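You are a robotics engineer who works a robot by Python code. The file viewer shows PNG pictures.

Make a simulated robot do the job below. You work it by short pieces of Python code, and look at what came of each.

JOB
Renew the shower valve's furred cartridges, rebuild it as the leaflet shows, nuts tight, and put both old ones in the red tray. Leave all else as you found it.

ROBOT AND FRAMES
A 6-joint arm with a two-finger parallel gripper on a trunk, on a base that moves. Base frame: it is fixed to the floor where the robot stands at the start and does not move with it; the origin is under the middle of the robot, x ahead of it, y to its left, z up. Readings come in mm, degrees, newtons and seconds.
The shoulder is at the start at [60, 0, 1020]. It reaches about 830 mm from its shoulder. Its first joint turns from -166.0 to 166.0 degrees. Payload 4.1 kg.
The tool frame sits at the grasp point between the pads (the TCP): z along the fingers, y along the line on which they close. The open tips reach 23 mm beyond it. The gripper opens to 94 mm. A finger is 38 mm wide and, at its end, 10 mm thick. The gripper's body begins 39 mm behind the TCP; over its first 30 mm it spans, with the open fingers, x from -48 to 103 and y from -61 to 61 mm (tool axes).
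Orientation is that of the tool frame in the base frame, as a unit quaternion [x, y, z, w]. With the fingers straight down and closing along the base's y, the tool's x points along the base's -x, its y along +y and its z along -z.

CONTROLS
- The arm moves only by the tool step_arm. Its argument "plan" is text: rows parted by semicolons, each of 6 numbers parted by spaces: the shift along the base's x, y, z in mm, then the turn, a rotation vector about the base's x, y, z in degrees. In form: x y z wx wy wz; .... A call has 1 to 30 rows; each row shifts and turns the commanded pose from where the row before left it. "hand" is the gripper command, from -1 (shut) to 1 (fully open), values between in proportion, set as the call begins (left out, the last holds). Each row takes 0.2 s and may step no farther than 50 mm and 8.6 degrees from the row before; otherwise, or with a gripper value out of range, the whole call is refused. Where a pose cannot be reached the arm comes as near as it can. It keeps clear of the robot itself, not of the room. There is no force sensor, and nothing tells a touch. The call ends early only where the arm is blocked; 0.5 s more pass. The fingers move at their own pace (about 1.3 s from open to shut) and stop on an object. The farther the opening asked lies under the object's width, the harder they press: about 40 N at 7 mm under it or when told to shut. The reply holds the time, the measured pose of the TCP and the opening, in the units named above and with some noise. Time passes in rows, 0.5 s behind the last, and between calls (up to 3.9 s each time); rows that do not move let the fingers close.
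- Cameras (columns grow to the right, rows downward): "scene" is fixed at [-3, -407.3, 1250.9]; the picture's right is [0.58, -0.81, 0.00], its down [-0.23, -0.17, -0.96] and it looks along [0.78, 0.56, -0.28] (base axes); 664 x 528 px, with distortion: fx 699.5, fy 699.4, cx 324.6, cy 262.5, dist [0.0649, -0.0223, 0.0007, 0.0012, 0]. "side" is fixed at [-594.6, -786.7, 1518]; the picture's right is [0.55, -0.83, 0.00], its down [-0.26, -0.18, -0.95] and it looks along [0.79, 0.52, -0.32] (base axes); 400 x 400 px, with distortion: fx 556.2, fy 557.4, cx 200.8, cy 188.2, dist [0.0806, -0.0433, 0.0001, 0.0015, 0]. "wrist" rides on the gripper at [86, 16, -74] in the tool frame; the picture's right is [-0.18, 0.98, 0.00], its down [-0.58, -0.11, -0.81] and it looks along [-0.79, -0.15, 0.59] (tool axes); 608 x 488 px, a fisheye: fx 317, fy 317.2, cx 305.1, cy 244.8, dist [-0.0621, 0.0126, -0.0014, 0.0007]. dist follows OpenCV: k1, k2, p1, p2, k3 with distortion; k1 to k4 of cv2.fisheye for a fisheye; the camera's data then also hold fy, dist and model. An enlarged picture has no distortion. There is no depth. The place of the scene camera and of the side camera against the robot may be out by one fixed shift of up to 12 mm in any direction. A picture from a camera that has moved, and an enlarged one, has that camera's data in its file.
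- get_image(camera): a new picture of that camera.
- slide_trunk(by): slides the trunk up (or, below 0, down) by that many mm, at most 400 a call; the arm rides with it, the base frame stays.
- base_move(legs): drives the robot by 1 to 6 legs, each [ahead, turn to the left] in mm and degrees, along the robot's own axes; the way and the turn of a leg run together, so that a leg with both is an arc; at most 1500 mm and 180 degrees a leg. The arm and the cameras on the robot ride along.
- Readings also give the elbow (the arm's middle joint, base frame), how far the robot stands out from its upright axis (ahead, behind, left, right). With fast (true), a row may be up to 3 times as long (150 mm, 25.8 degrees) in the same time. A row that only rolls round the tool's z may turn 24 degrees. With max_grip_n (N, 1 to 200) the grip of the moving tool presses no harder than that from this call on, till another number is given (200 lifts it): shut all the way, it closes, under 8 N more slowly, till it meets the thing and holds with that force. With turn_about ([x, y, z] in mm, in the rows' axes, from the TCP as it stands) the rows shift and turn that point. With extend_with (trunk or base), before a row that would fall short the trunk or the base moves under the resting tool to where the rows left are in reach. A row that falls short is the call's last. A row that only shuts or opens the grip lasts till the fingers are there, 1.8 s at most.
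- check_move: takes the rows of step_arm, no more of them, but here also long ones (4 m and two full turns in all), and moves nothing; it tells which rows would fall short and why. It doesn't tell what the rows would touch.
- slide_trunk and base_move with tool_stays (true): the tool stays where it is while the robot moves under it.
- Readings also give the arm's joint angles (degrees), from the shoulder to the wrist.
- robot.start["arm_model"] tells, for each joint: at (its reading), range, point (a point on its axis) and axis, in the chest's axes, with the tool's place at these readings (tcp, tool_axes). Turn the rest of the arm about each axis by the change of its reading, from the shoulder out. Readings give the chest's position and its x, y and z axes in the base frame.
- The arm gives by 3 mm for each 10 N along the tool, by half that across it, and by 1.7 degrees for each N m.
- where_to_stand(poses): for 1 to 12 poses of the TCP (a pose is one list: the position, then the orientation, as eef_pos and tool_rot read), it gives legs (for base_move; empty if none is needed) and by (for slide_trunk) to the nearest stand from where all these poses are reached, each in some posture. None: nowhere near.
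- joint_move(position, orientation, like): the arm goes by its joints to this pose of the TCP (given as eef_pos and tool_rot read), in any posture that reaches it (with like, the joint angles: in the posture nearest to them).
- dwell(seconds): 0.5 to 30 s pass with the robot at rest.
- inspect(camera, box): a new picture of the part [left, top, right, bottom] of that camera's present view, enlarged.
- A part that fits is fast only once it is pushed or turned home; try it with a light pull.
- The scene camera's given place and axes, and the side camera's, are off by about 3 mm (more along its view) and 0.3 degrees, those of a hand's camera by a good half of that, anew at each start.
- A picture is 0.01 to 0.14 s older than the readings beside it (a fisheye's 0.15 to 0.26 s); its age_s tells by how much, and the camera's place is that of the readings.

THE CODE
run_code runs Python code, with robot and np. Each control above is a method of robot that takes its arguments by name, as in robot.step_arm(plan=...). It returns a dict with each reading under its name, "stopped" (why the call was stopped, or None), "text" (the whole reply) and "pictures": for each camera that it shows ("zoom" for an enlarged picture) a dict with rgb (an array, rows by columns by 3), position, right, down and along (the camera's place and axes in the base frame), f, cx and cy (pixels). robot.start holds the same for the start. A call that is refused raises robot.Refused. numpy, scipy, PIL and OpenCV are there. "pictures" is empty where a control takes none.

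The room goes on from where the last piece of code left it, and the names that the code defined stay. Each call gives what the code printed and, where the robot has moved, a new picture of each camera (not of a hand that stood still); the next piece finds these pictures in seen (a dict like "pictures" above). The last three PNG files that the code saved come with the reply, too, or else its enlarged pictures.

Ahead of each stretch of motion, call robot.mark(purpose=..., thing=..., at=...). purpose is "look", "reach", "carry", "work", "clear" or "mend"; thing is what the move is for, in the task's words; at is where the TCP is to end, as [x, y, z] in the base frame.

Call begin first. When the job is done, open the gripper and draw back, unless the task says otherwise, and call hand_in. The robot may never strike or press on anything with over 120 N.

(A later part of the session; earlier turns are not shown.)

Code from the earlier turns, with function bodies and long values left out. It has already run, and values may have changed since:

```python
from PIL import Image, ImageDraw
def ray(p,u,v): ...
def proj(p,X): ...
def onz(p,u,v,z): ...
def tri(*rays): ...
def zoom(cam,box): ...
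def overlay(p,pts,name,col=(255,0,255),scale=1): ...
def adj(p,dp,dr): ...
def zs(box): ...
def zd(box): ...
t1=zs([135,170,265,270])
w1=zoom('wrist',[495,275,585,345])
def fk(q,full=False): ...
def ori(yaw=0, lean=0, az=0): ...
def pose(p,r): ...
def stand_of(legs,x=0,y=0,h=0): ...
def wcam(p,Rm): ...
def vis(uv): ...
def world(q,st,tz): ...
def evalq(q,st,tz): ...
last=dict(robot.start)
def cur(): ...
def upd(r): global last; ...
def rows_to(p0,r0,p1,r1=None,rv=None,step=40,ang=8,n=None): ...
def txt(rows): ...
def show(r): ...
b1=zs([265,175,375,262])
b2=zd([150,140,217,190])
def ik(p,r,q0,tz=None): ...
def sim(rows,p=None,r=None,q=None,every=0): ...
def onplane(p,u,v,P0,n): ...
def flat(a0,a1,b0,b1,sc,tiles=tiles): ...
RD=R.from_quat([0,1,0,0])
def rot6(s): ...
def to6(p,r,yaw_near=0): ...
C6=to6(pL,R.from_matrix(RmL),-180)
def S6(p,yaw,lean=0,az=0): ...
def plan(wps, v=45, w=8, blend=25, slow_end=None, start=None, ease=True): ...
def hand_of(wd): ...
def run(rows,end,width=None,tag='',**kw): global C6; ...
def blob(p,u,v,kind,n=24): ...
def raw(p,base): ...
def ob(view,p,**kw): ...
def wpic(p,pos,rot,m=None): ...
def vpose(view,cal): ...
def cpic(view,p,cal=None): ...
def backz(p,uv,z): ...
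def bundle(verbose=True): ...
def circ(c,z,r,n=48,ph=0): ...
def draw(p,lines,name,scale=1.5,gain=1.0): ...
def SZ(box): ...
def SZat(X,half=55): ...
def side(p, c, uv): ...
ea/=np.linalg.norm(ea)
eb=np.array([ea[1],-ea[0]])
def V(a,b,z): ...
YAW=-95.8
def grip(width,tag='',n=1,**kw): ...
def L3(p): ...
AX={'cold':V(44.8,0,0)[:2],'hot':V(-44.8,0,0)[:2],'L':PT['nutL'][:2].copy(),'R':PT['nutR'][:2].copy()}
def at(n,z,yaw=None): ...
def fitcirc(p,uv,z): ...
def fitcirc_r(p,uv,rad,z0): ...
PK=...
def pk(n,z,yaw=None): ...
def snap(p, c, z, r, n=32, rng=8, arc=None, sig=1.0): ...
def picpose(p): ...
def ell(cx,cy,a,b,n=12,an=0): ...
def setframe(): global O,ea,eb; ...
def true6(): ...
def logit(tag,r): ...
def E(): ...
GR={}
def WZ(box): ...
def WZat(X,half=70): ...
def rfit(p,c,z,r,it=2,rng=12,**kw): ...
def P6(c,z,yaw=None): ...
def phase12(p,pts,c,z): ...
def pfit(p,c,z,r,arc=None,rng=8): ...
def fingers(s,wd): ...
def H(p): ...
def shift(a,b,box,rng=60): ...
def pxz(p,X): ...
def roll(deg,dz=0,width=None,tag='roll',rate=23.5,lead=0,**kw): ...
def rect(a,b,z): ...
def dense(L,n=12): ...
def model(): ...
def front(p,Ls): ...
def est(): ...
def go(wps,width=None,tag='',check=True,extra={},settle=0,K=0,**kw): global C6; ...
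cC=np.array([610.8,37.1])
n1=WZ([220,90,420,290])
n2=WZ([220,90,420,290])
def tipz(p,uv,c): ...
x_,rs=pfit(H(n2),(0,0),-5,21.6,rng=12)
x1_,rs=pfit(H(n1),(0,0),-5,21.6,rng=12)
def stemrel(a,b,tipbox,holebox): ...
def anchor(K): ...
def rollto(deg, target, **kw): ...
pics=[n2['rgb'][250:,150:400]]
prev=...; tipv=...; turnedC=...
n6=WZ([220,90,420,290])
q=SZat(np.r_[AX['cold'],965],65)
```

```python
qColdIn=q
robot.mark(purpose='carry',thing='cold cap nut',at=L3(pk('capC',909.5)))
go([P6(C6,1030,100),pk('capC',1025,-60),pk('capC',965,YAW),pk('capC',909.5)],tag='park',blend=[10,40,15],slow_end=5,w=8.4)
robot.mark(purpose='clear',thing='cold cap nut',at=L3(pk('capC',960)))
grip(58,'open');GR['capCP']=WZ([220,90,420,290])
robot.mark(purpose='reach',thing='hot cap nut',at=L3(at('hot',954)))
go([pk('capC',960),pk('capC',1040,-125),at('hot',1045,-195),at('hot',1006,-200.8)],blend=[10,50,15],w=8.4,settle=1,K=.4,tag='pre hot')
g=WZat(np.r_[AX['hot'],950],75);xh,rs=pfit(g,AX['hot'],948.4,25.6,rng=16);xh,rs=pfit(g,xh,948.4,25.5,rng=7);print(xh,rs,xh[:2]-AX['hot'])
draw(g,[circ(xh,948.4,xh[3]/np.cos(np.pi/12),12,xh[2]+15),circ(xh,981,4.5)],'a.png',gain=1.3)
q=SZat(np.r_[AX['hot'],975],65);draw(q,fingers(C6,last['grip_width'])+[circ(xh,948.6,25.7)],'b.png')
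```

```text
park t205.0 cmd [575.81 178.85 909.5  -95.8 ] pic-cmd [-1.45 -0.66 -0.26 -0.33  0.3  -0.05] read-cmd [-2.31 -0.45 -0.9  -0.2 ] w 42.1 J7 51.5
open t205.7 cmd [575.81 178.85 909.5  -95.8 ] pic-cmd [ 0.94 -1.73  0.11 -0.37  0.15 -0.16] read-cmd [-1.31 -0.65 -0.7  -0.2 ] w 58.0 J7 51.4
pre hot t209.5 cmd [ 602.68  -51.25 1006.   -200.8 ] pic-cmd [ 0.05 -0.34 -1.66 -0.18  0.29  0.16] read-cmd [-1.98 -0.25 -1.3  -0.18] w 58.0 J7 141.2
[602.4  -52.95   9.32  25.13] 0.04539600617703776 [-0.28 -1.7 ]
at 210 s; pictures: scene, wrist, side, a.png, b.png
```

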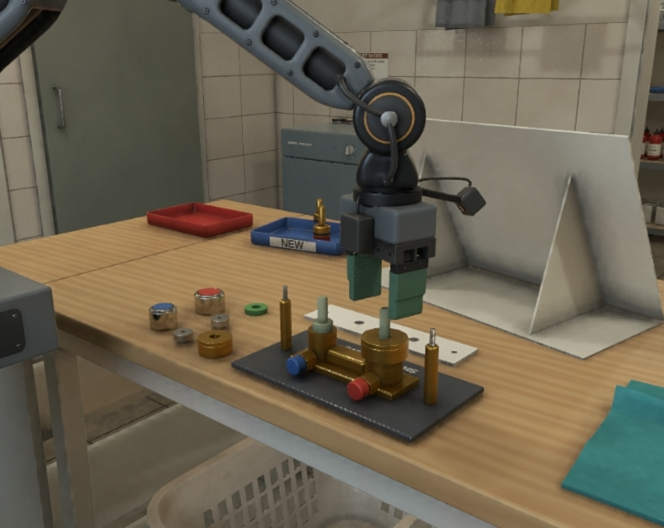

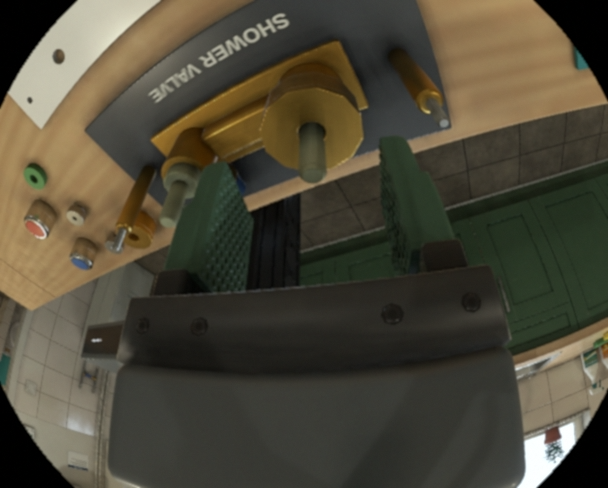

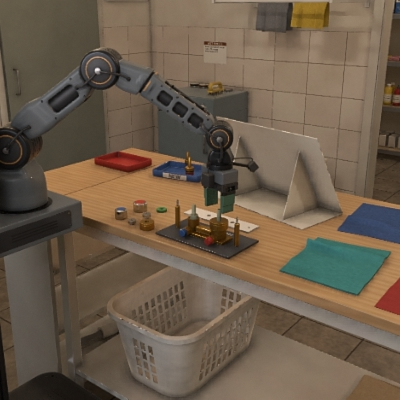

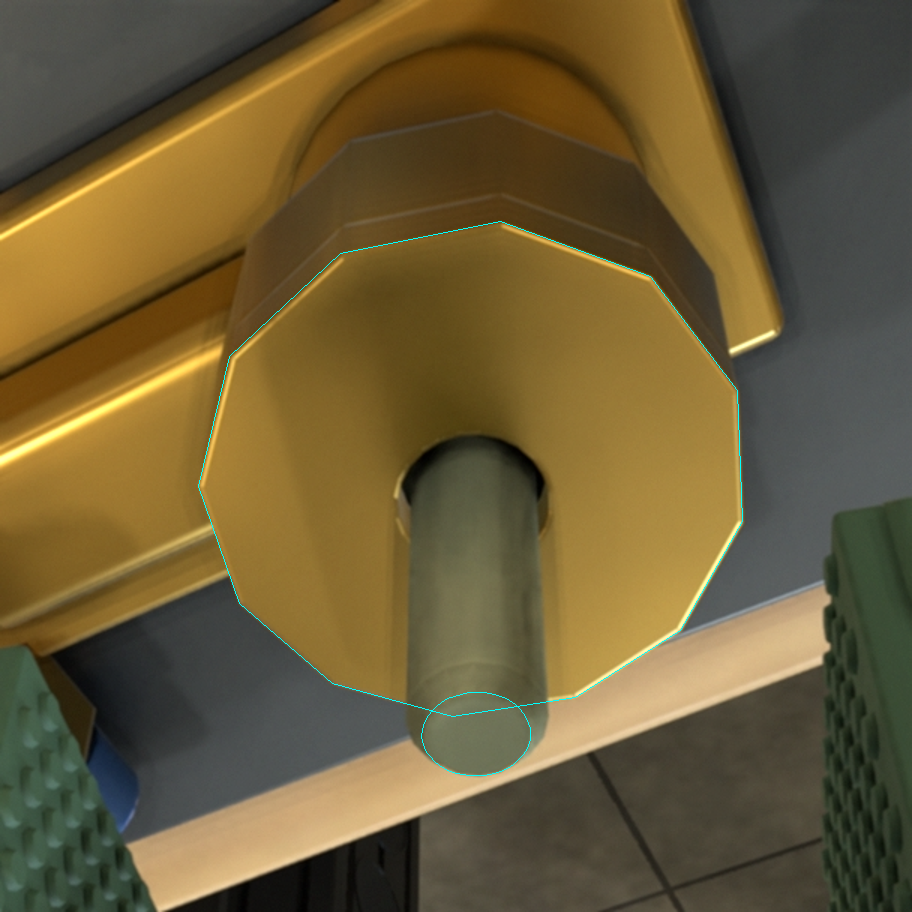

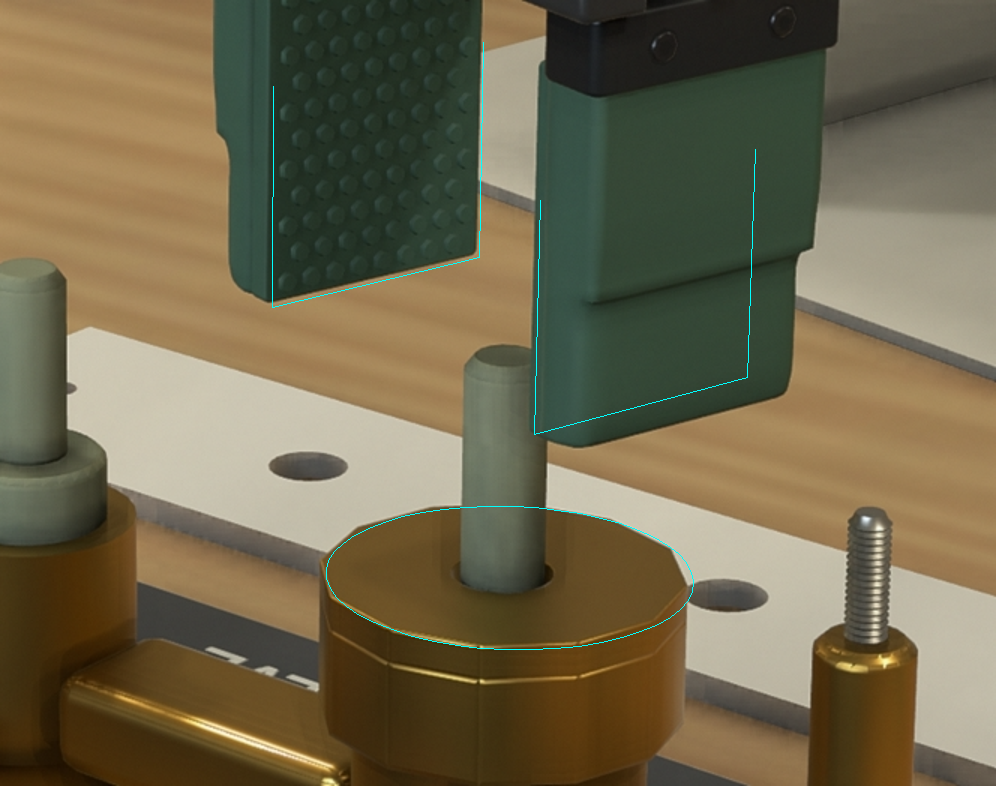

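```python
cH=np.array([602.1,-52.6])
go([P6(cH,953.8,-200.8)],tag='down',slow_end=6)
robot.mark(purpose='work',thing='hot cap nut',at=L3(P6(cH,960)))
roll(307,1.28,width=0,lead=1,tag='stroke 0');tH=307;pics=[WZ([220,110,420,310])]
for k in (1,2):
    roll(-330,0,width=57.5,lead=1,tag='back');roll(330,1.37,width=0,lead=1,tag='stroke %d'%k);tH+=330;pics.append(WZ([220,110,420,310]))
roll(-330,0,width=57.5,lead=1,tag='back');roll(175,4.0,width=0,lead=1,tag='stroke 3');tH+=175;pics.append(WZ([220,110,420,310]))
Image.fromarray(np.hstack([p['rgb'][150:,130:410] for p in pics])).save('a.png')
q=SZat(np.r_[AX['hot'],950],55);draw(q,fingers(C6,last['grip_width'])+[circ(AX['hot'],928.2+4.7,25.9)],'b.png',gain=1.3)
```

```text
down t210.9 cmd [ 602.1  -52.6  953.8 -200.8] pic-cmd [ 1.86 -0.63 -1.82 -0.16  0.28  0.12] read-cmd [-0.5  -0.6  -2.2  -0.07] w 58.0 J7 141.2
stroke 0 t214.9 cmd [602.1  -52.6  955.08 106.2 ] pic-cmd [ 1.25 -0.97 -0.82 -0.01 -0.1   0.02] read-cmd [-1.   -0.4  -3.48  0.06] w 50.0 J7 -165.9
back t219.5 cmd [ 602.1   -52.6   955.08 -223.8 ] pic-cmd [-0.18 -0.46  1.1  -0.66  0.22  0.  ] read-cmd [-1.6   0.6  -1.38 -0.61] w 57.9 J7 164.4
stroke 1 t223.7 cmd [602.1  -52.6  956.45 106.2 ] pic-cmd [ 0.82 -1.67 -0.49  0.08 -0.01 -0.21] read-cmd [-1.4   0.3  -1.45  0.15] w 50.0 J7 -166.3
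back t227.9 cmd [ 602.1   -52.6   956.45 -223.8 ] pic-cmd [ 0.21  0.2   0.82 -0.46  0.02  0.05] read-cmd [-0.6   0.3  -0.15 -0.36] w 58.1 J7 164.5
stroke 2 t232.1 cmd [602.1  -52.6  957.82 106.2 ] pic-cmd [ 0.95 -0.55 -0.18 -0.37 -0.04  0.07] read-cmd [-0.9   0.3  -0.42 -0.26] w 51.3 J7 -165.6
back t236.1 cmd [ 602.1   -52.6   957.82 -223.8 ] pic-cmd [ 0.74 -0.27 -0.22 -0.65  0.06 -0.1 ] read-cmd [-1.4   0.5  -0.92 -0.61] w 57.4 J7 164.6
stroke 3 t239.3 cmd [602.1  -52.6  961.82 -48.8 ] pic-cmd [ 0.89  0.43 -0.38 -0.16  0.    0.08] read-cmd [-0.7  -1.3  -1.52 -0.23] w 49.9 J7 -10.6
at 239 s; pictures: scene, wrist, side, a.png, b.png
```

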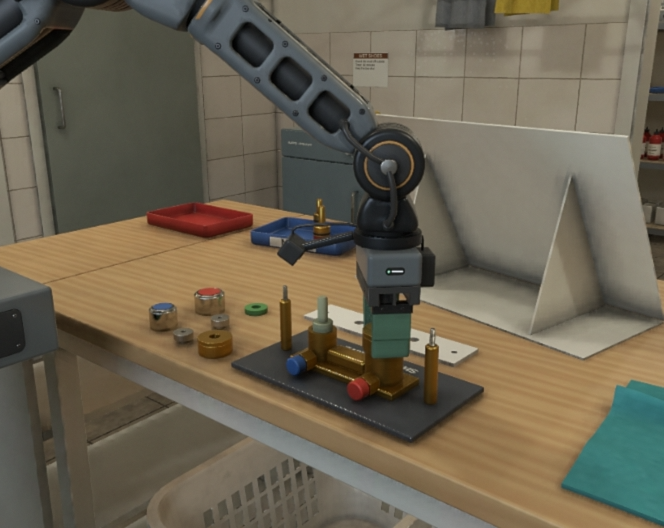

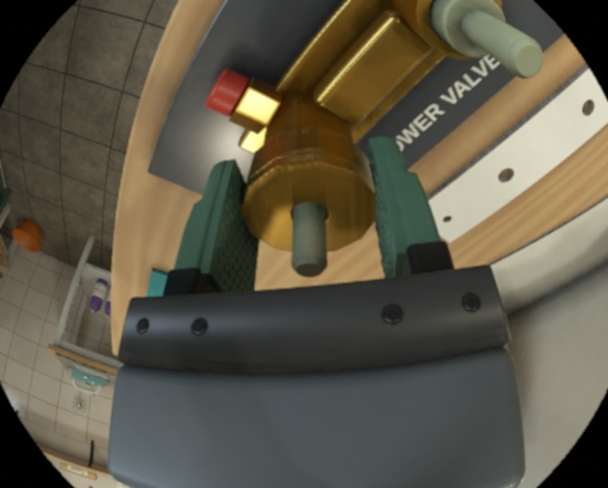

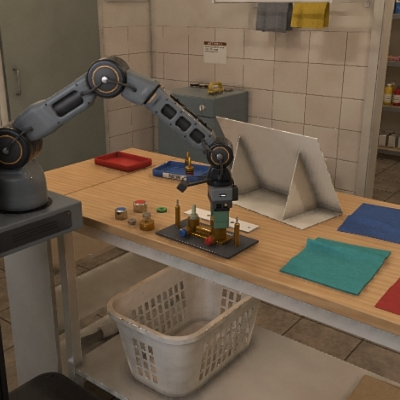

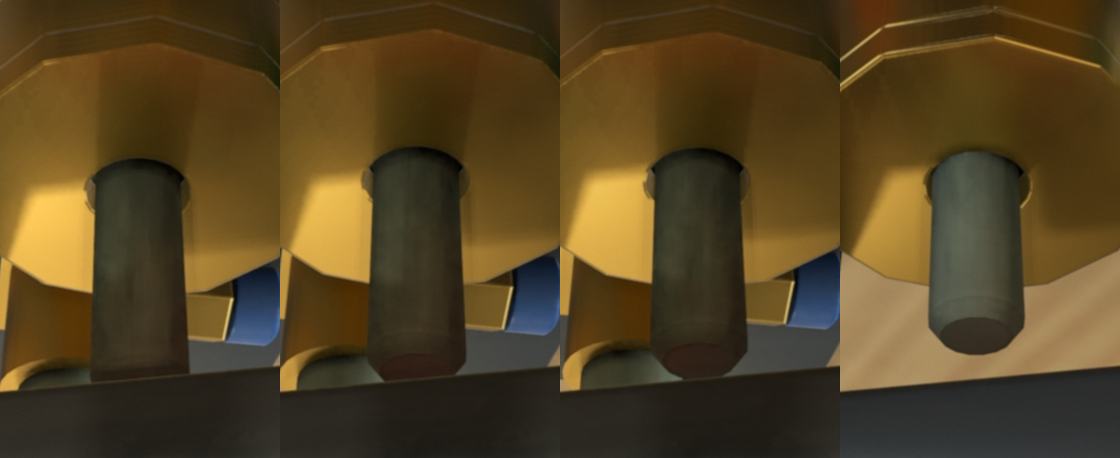

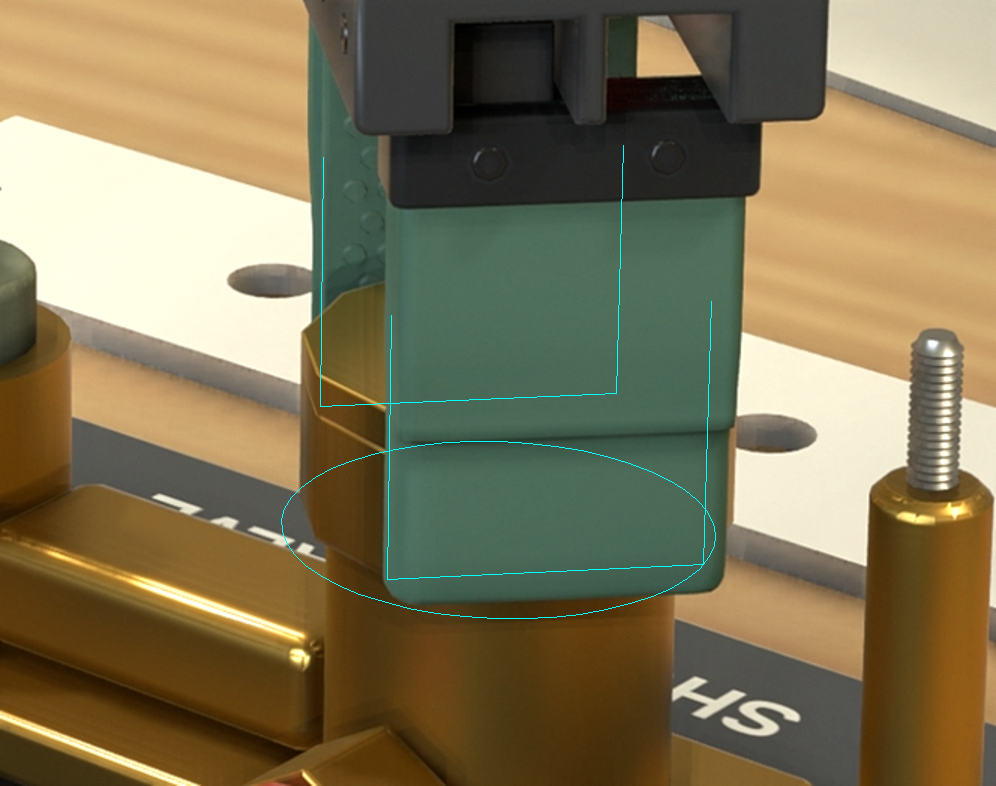

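```python
c_=C6[:2]+1.8*np.array([-.51,.86])
go([P6(c_,967,-48.8),P6(c_,1024,-48.8)],v=10,blend=3,tag='lift',settle=1,K=.3)
n6=WZ([220,90,420,290]);qHotIn=q=SZat(np.r_[AX['hot'],965],70);GR['capH']=n6
for z in(-6,-7,-8): print(z,pfit(H(n6),(0,0),z,25.8,rng=12))
draw(q,fingers(C6,last['grip_width'])+[circ(C6,C6[2]-27.5,26)],'a.png',gain=1.4)
Image.fromarray(n6['rgb']).save('b.png')
```

```text
lift t241.0 cmd [ 601.18  -51.05 1024.    -48.8 ] pic-cmd [ 0.44 -1.7   0.92 -0.36 -0.02  0.01] read-cmd [-0.48  0.75  0.1  -0.38] w 49.9 J7 -10.5
-6 (array([ 2.38, -0.48,  0.6 , 25.85]), np.float64(0.20349078686864175))
-7 (array([ 1.76, -0.34,  3.13, 26.78]), np.float64(0.3392043008648056))
-8 (array([ 0.05,  0.39,  0.56, 25.08]), np.float64(0.6180431947017144))
at 241 s; pictures: scene, wrist, side, a.png, b.png
```

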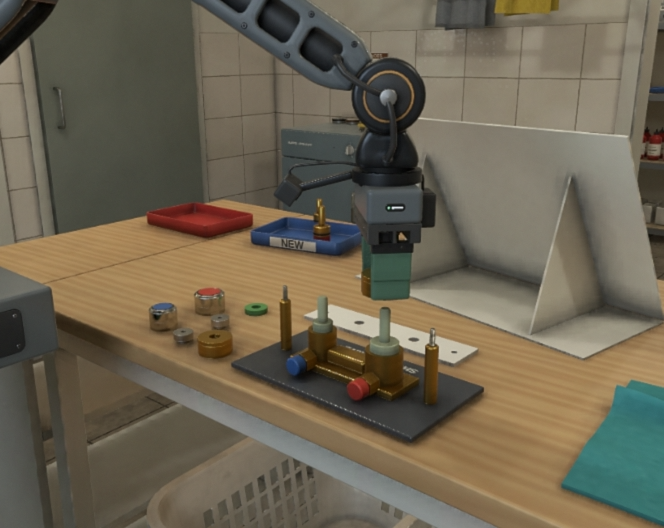

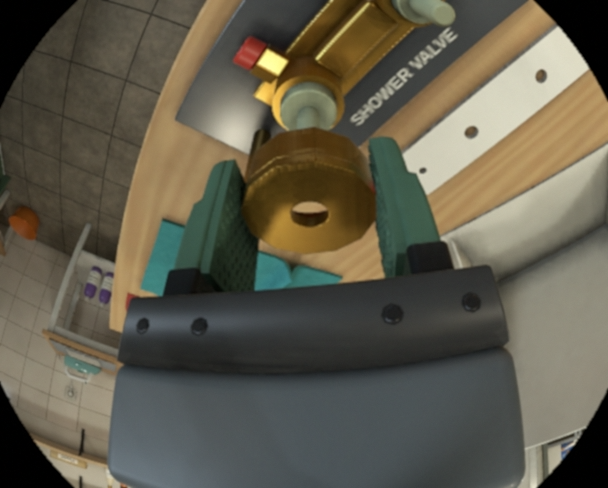

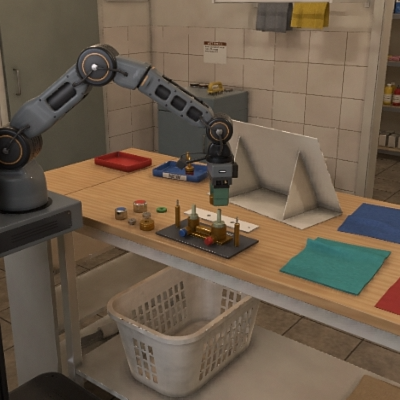

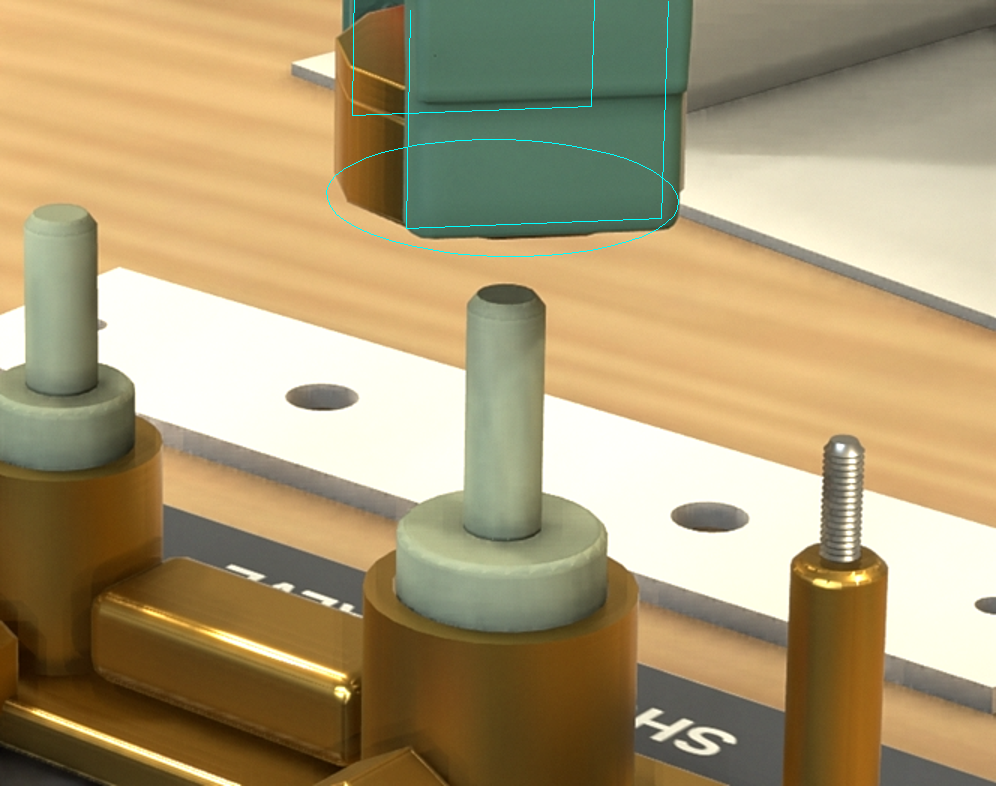

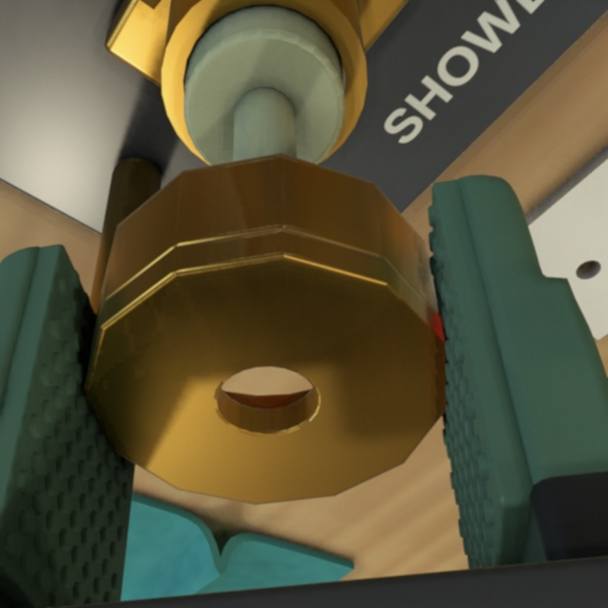

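```python
robot.mark(purpose='carry',thing='hot cap nut',at=L3(pk('capH',907.2)))
go([P6(C6,1035,-52),pk('capH',1025,-90),pk('capH',965,YAW),pk('capH',907.2)],tag='park',blend=[8,40,15],slow_end=5,w=8.4)
robot.mark(purpose='clear',thing='hot cap nut',at=L3(pk('capH',960)))
grip(61,'open');GR['capHP']=WZ([220,90,420,290])
def LN(p,az,lean): return S6(np.array(p,float),az,lean,az)
for nm,s in [('hot',LN([*AX['hot'],977],-5.8,35)),('cold',LN([*AX['cold'],975],-5.8,50)),('coldup',LN([*AX['cold'],1040],-5.8,50)),('red1',LN([1005,622,964],17,35)),('red2',LN([1010,685,964],21,40)),('red up',LN([990,622,1020],17,35)),('newH',LN([1040,347,964],-5,35)),('newHup',LN([1040,347,1010],-5,35)),('newC',LN([1098,398,962],-1,50)),('newCup',LN([1098,398,1005],-1,50)),('newC52',LN([1105,402,962],-1,53))]:
    print(nm,ik(s[:3],rot6(s),[20,60,0,40,0,50,0]))
# camera housing corners from the start picture
t1c=cpic('s',t1)
for uv in [(497,258),(282,122),(607,85),(372,165)]:
    print([ (RD.inv().apply(onplane(t1c,*uv,np.array([0,-150+yy,0]),np.array([0,1.,0]))-[379,-150,1087])) for yy in (-2,34)])
q=SZat(np.r_[AX['hot'],945],50);qHotSeat=q;qc=SZat(np.r_[AX['cold'],945],50);qColdSeat=qc
draw(q,[circ(AX['hot'],933.2,20.3),circ(AX['hot'],943.5,15.5),circ(AX['hot'],981,4.5)],'a.png',gain=1.3)
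draw(qc,[circ(AX['cold'],933.2,16.5),circ(AX['cold'],943.5,11.7),circ(AX['cold'],973,4.5)],'b.png',gain=1.3)
```

```text
park t243.9 cmd [665.13 167.59 907.2  -95.8 ] pic-cmd [-0.14  1.21  0.2  -0.41  0.05  0.16] read-cmd [-1.73  0.31 -0.1  -0.2 ] w 49.9 J7 60.2
open t244.7 cmd [665.13 167.59 907.2  -95.8 ] pic-cmd [-0.07  1.13 -0.11 -0.41  0.06  0.18] read-cmd [-1.73  0.21 -0.4  -0.2 ] w 60.9 J7 60.2
hot (array([  63.19,   43.12,    0.  ,   96.05,   56.33,   38.09, -108.44]), np.float64(1.1743330741681257e-13))
cold (array([  61.77,   36.83,    0.  ,  118.01,   94.34,   42.76, -146.39]), np.float64(3.4195021513385257e-13))
coldup (array([  61.77,   26.83,    0.  ,  119.05,   84.63,   42.84, -133.2 ]), np.float64(7.678372321547595e-12))
red1 (array([-23.14,  64.61,   0.  ,  56.33,  -0.03,  24.06,   0.05]), np.float64(5.756168599635233e-13))
red2 (array([-27.86,  69.15,   0.  ,  49.12,  -1.29,  21.74,   1.76]), np.float64(2.5759744898059585e-13))
red up (array([-23.57,  55.7 ,   0.  ,  63.18,  -0.59,  26.12,   0.9 ]), np.float64(1.8899138982563414e-12))
newH (array([-0.56, 66.43,  0.  , 52.75,  0.74, 25.83, -1.12]), np.float64(1.7689367640872674e-13))
newHup (array([-0.56, 61.77,  0.  , 53.44,  0.65, 29.79, -1.02]), np.float64(1.617278459663237e-13))
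newC (array([-4.78, 77.08,  0.  , 37.76,  0.99, 15.16, -1.17]), np.float64(1.680809772857473e-12))
newCup (array([-4.78, 71.79,  0.  , 40.51,  0.85, 17.7 , -1.03]), np.float64(4.652478333022889e-13))
newC52 (array([-5.15, 78.6 ,  0.  , 36.06, -0.13, 12.34,  0.15]), np.float64(7.996530641555386e-13))
[array([111.21,  -2.  , -70.48]), array([ 73.07,  34.  , -58.17])]
[array([140.58,  -2.  , -89.85]), array([106.59,  34.  , -80.27])]
[array([ 92.83,  -2.  , -86.05]), array([ 52.11,  34.  , -75.93])]
[array([128.73,  -2.  , -83.52]), array([ 93.07,  34.  , -73.04])]
at 245 s; pictures: scene, wrist, side, a.png, b.png
```

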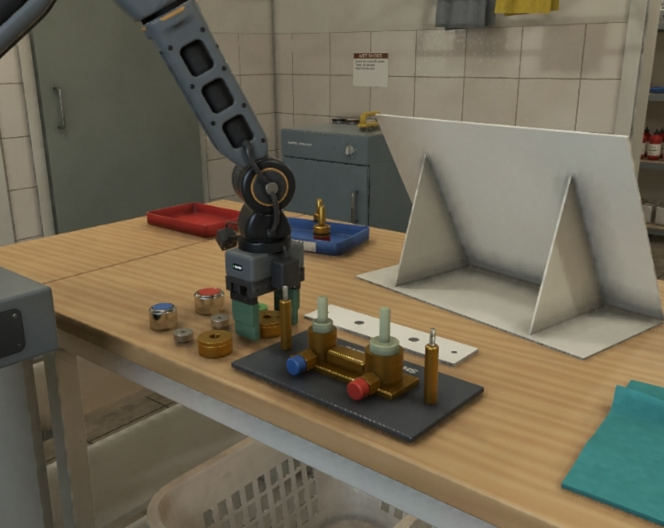

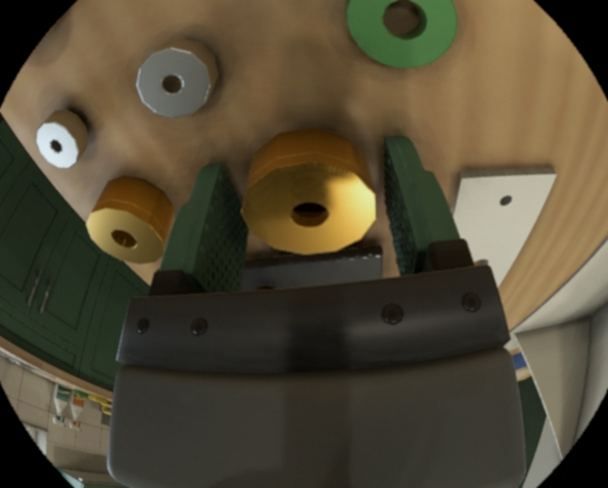

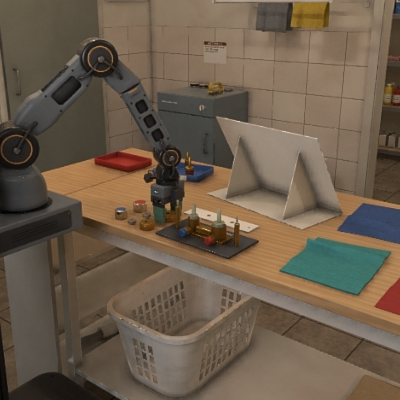

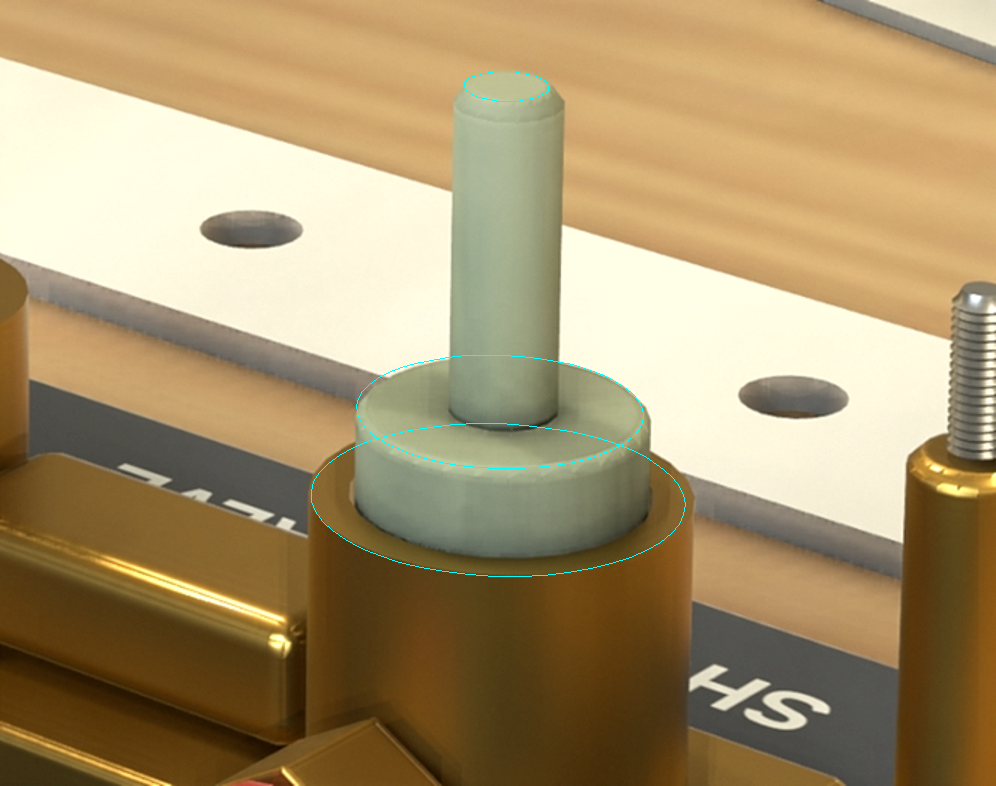

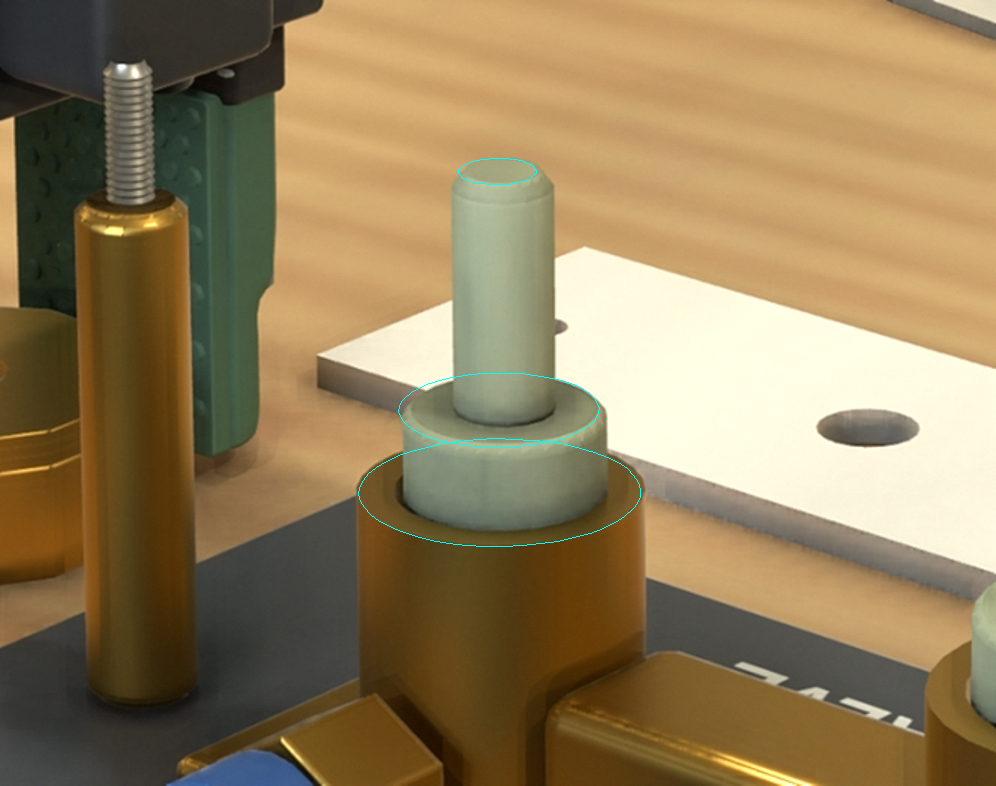

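```python
AZ=-5.8
AX['hot']=AX['hot']+[.15,-.3];AX['cold']=AX['cold']+[.15,-.25]
robot.mark(purpose='reach',thing='old hot cartridge',at=L3(np.r_[AX['hot']+2*eb,977]))
rows,Q=plan([pk('capH',950),S6(np.r_[PK['capH'],1040],-75,5,AZ),LN([*(AX['hot']+2*eb),1050],AZ,33),LN([*(AX['hot']+2*eb),1018],AZ,35)],blend=[10,50,15],w=8.4)
print(sim(rows,C6[:3],rot6(C6),every=4)[3])
run(rows[:4],Q[4],tag='up');run(rows[4:]+[np.zeros(6)],Q[-1],width=32,tag='pre old hot');anchor(.4)
g=WZat(np.r_[AX['hot'],960],90)
def cart(c,top,L,rb,sh): return [circ(c,top,4.5),circ(c,top-2,6),circ(c,top-sh,6),circ(c,top-sh,rb),circ(c,top-L,rb)]
def bore(n): return [circ(AX[n],933.2,{'hot':20.7,'cold':16.8}[n]),circ(AX[n],933.2,{'hot':16.2,'cold':12.2}[n])]
draw(g,cart(AX['hot'],981,48,15.8,37.7)+bore('hot'),'a.png',gain=1.3)
q=SZat(np.r_[AX['hot'],985],75);draw(q,fingers(C6,last['grip_width'])+[circ(AX['hot'],981,4.5)],'b.png')
```

```text
0 [665.13 167.59 918.66] [ 30.28  38.3    0.   112.65   0.    29.05  59.4 ] 0.0
4 [ 662.19  156.89 1027.62] [ 32.99  22.03   0.   115.06   5.01  38.29  31.68] 0.0
8 [ 638.39   70.33 1044.43] [ 46.83  23.59   0.   110.5   21.98  35.9  -25.39] 0.0
12 [ 612.13  -25.16 1048.79] [ 59.48  31.86   0.    99.09  40.85  40.76 -81.04] 0.0
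15 [ 604.82  -51.75 1018.  ] [  62.97   38.39    0.     95.89   51.58   40.85 -102.09] 0.0
1.2631400668443724e-11
up t246.0 cmd [ 664.85  166.55 1006.74  -82.37] pic-cmd [-1.01  0.2  -0.07 -0.31 -0.14  0.11] read-cmd [-1.65 -0.55 -0.64 -0.25] w 60.9 J7 43.6
pre old hot t248.8 cmd [ 604.82  -51.75 1018.     -5.8 ] pic-cmd [-0.67  0.32 -1.57 -0.31 -0.21  0.02] read-cmd [-2.92  1.05 -2.1  -0.33] w 31.8 J7 -103.0
at 249 s; pictures: scene, wrist, side, a.png, b.png
```

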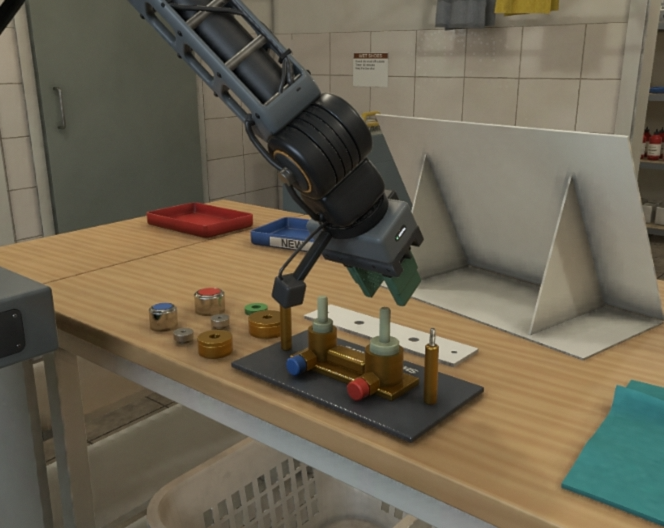

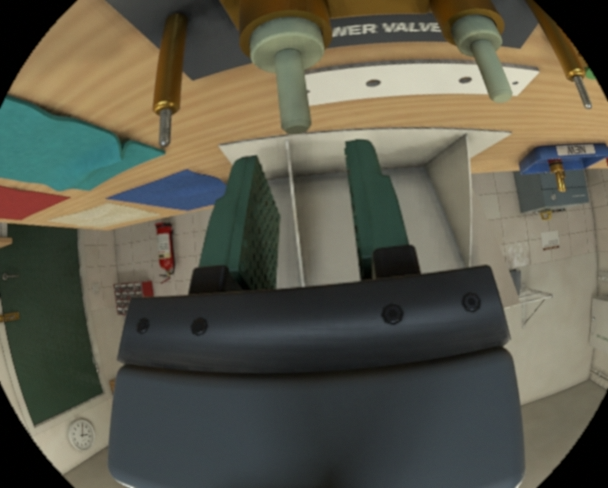

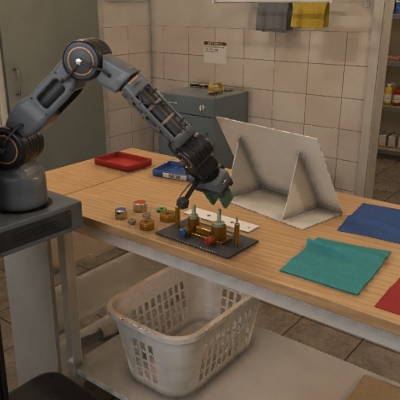

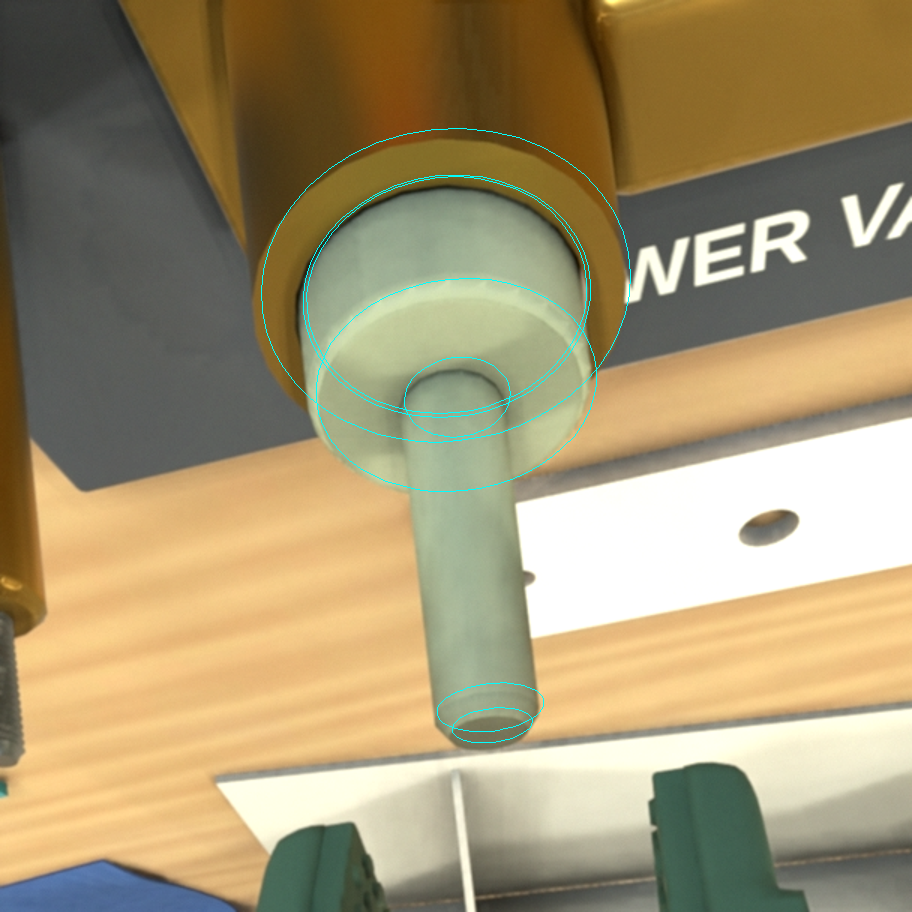

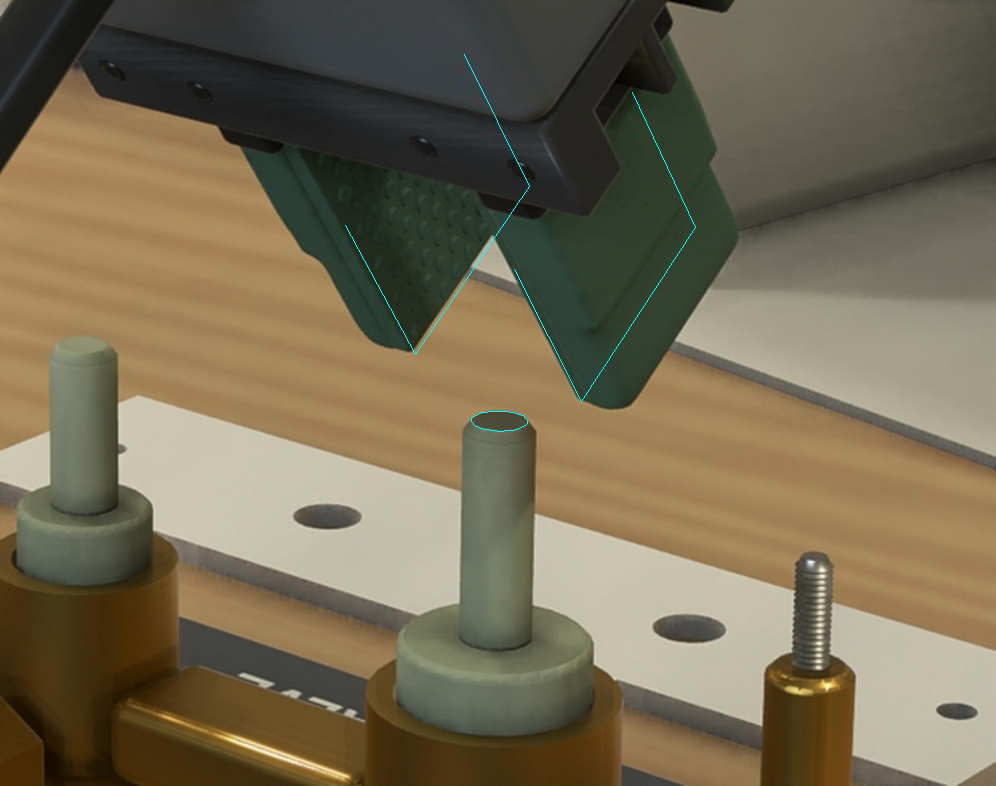

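```python
wB=WZ([525,135,605,215])
cS=AX['hot']+2*eb-0.4*ea
go([LN([*cS,977.5],AZ,35)],tag='down',slow_end=6)
grip(0,'shut');o1=WZ([200,0,420,260]);qa=SZat(np.r_[AX['hot'],965],60)
robot.mark(purpose='work',thing='old hot cartridge',at=L3(np.r_[cS,1028]))
go([LN([*cS,1028],AZ,35)],v=7,tag='pull',settle=1)
o2=WZ([200,0,420,260]);q=SZat(np.r_[AX['hot'],975],75)
Image.fromarray(np.hstack([o1['rgb'],o2['rgb']])).save('a.png')
draw(q,fingers(C6,last['grip_width'])+cart(AX['hot'],981+50.5,84,15.8,37.7)+bore('hot'),'b.png',gain=1.3)
Image.fromarray(wB['rgb']).save('c.png')
```

```text
down t250.0 cmd [604.78 -52.15 977.5   -5.8 ] pic-cmd [-1.22  0.82  0.09 -0.39 -0.05 -0.06] read-cmd [-1.68 -0.15 -0.9  -0.33] w 31.8 J7 -108.8
shut t251.0 cmd [604.78 -52.15 977.5   -5.8 ] pic-cmd [-0.85  0.73 -0.4  -0.36 -0.23 -0.02] read-cmd [-2.78  0.15 -0.3  -0.33] w 11.2 J7 -108.6
pull t253.1 cmd [ 604.78  -52.15 1028.     -5.8 ] pic-cmd [ 0.27  0.03 -0.16 -0.35 -0.1  -0.02] read-cmd [-2.58  1.35 -1.1  -0.45] w 11.2 J7 -101.0
at 253 s; pictures: scene, wrist, side, a.png, b.png, c.png
```

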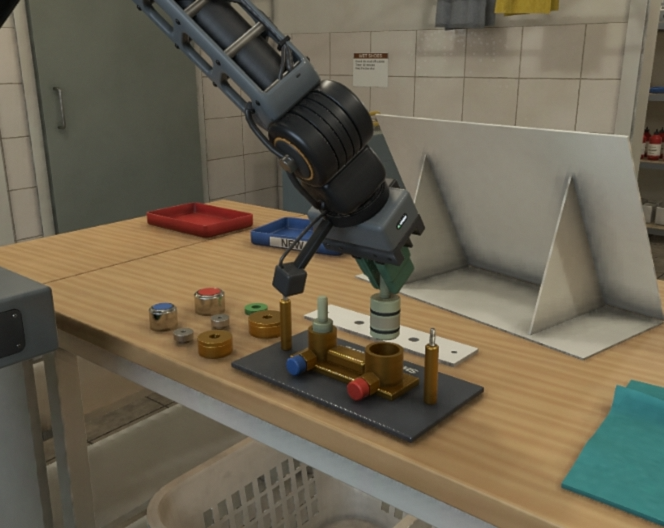

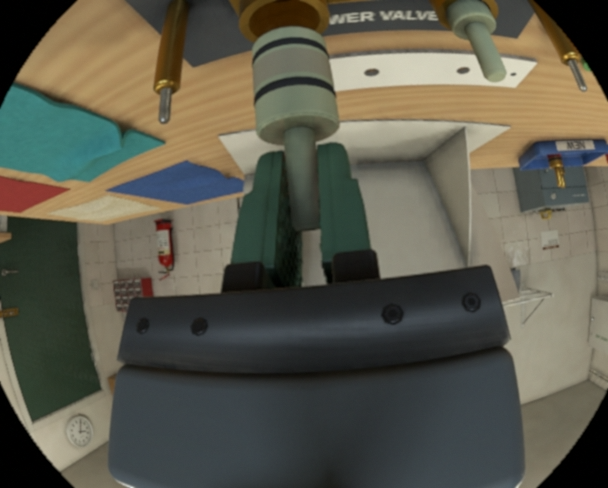

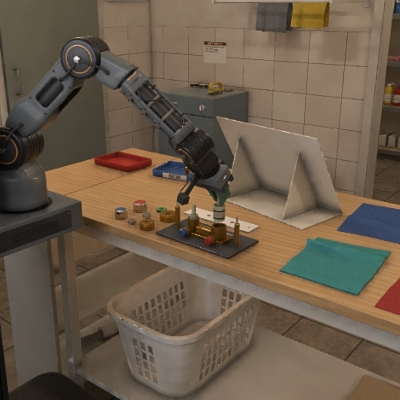

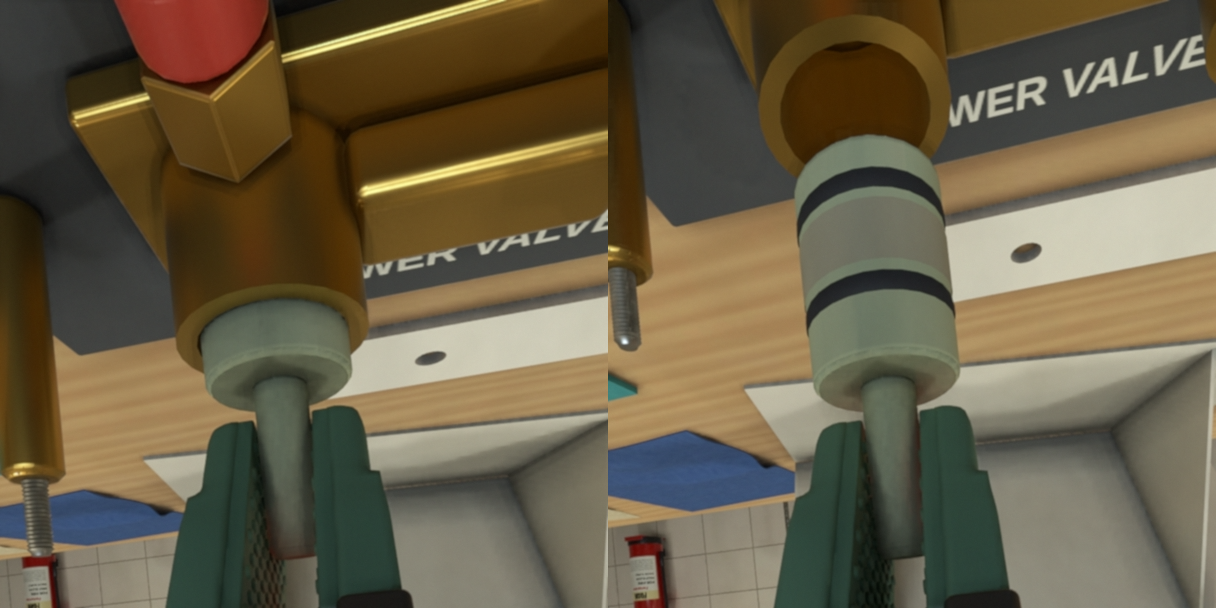

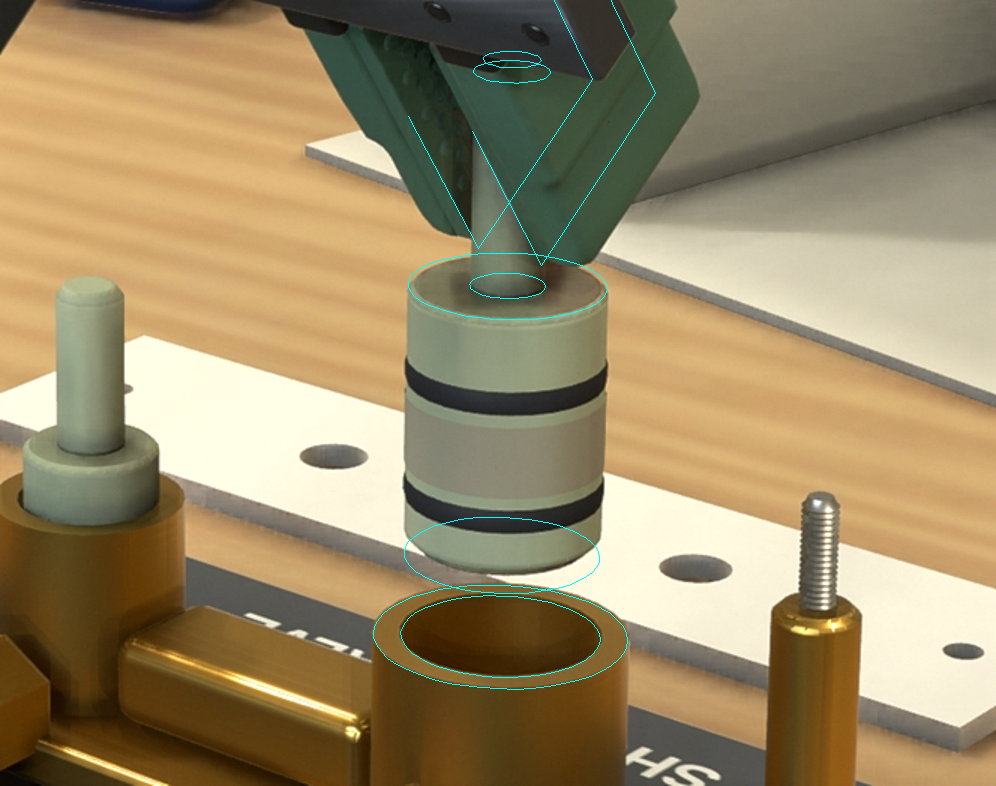

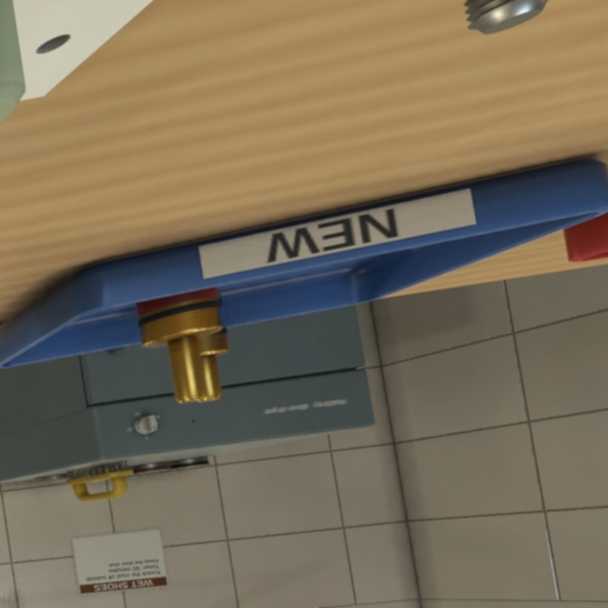

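```python
b1c=cpic('s',b1);t1c=cpic('s',t1);b2c=cpic('d',b2);w1c=cpic('w0',w1)
for nm,z,a,b,c_ in [('hot',966.2,(342,187),(235,154),(222,340)),('cold',958.2,(328,144),(225,124),(249,356))]:
    print(nm,onz(b1c,*a,z),onz(b2c,*b,z),onz(w1c,*c_,z))
print('wB',onz(wB,190,400,966.2),onz(wB,210,398,958.2))
RT=[onz(t1c,*uv,882) for uv in [(62,285),(358,353),(602,293)]];print(RT)
print('rim',[onz(t1c,*uv,907) for uv in [(60,222),(358,290),(601,228),(301,172)]])
RED1=np.array([1008,625.])
robot.mark(purpose='carry',thing='old hot cartridge',at=L3(np.r_[RED1,962.5]))
wps=[LN([*cS,1072],AZ,35),LN([720,230,1075],0,35),LN([*RED1,1050],17,35),LN([*RED1,1000],17,35)]
rows,Q=plan(wps,blend=[25,120,40],w=8);print(len(rows),sim(rows,C6[:3],rot6(C6),every=4)[3])
```

```text
hot [1032.78  342.11  966.2 ] [1032.41  343.19  966.2 ] [1029.22  341.53  966.2 ]
cold [1114.37  406.82  958.2 ] [1112.7   406.76  958.2 ] [1109.79  406.14  958.2 ]
wB [1012.3   329.34  966.2 ] [1081.69  386.76  958.2 ]
[array([979.74, 772.98, 882.  ]), array([969.97, 587.91, 882.  ]), array([1098.79,  573.26,  882.  ])]
rim [array([987.57, 780.38, 907.  ]), array([972.42, 588.42, 907.  ]), array([1108.82,  581.42,  907.  ]), array([1118.2 ,  769.35,  907.  ])]
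0 [ 604.78  -52.15 1039.5 ] [ 63.    36.08   0.    95.52  49.26  42.57 -98.99] 0.0
4 [ 650.     58.59 1073.18] [ 51.82  21.28   0.   113.07  52.86  35.78 -95.85] 0.0
8 [ 721.55  217.6  1073.34] [ 28.11  12.31   0.   126.33  59.87  21.97 -87.3 ] 0.0
12 [ 817.13  363.21 1066.57] [  2.96  19.     0.   117.91  42.18  12.5  -53.77] 0.0
16 [ 919.79  504.02 1057.66] [-14.02  35.3    0.    93.06   7.56  17.17 -10.43] 0.0
20 [1007.77  624.68 1028.69] [-23.31  59.13   0.    55.13  -0.23  30.74   0.37] 0.0
22 [1008.  625. 1000.] [-23.33  61.8    0.    55.19  -0.26  28.01   0.4 ] 0.0
23 8.343237149170063e-12
at 253 s; pictures: none, as the robot has not moved
```

```python
RED1=np.array([1014,630.])
robot.mark(purpose='carry',thing='old hot cartridge',at=L3(np.r_[RED1,962.5]))
go([LN([*cS,1072],AZ,35),LN([735,225,1075],0,35),LN([*RED1,1050],17,35),LN([*RED1,1000],17,35)],blend=[25,120,40],w=8,v=40,tag='over red',K=.4)
q=SZ([140,140,270,245]);g=WZ([130,0,490,260])
cc=RED1-2*np.array([np.cos(np.radians(17)),np.sin(np.radians(17))])
draw(q,fingers(C6,last['grip_width'])+[circ(cc,C6[2]-78.2,14),circ(cc,884.5,16)],'a.png')
draw(g,front(g,[circ(cc,C6[2]-78.2,14),circ(cc,884.5,16)]),'b.png')
```

```text
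over red t258.6 cmd [1014.  630. 1000.   17.] pic-cmd [-1.52 -1.06 -0.32 -0.68 -0.35  0.11] read-cmd [-2.1  -0.9  -1.7  -0.37] w 11.2 J7 2.4
at 259 s; pictures: scene, wrist, side, a.png, b.png
```

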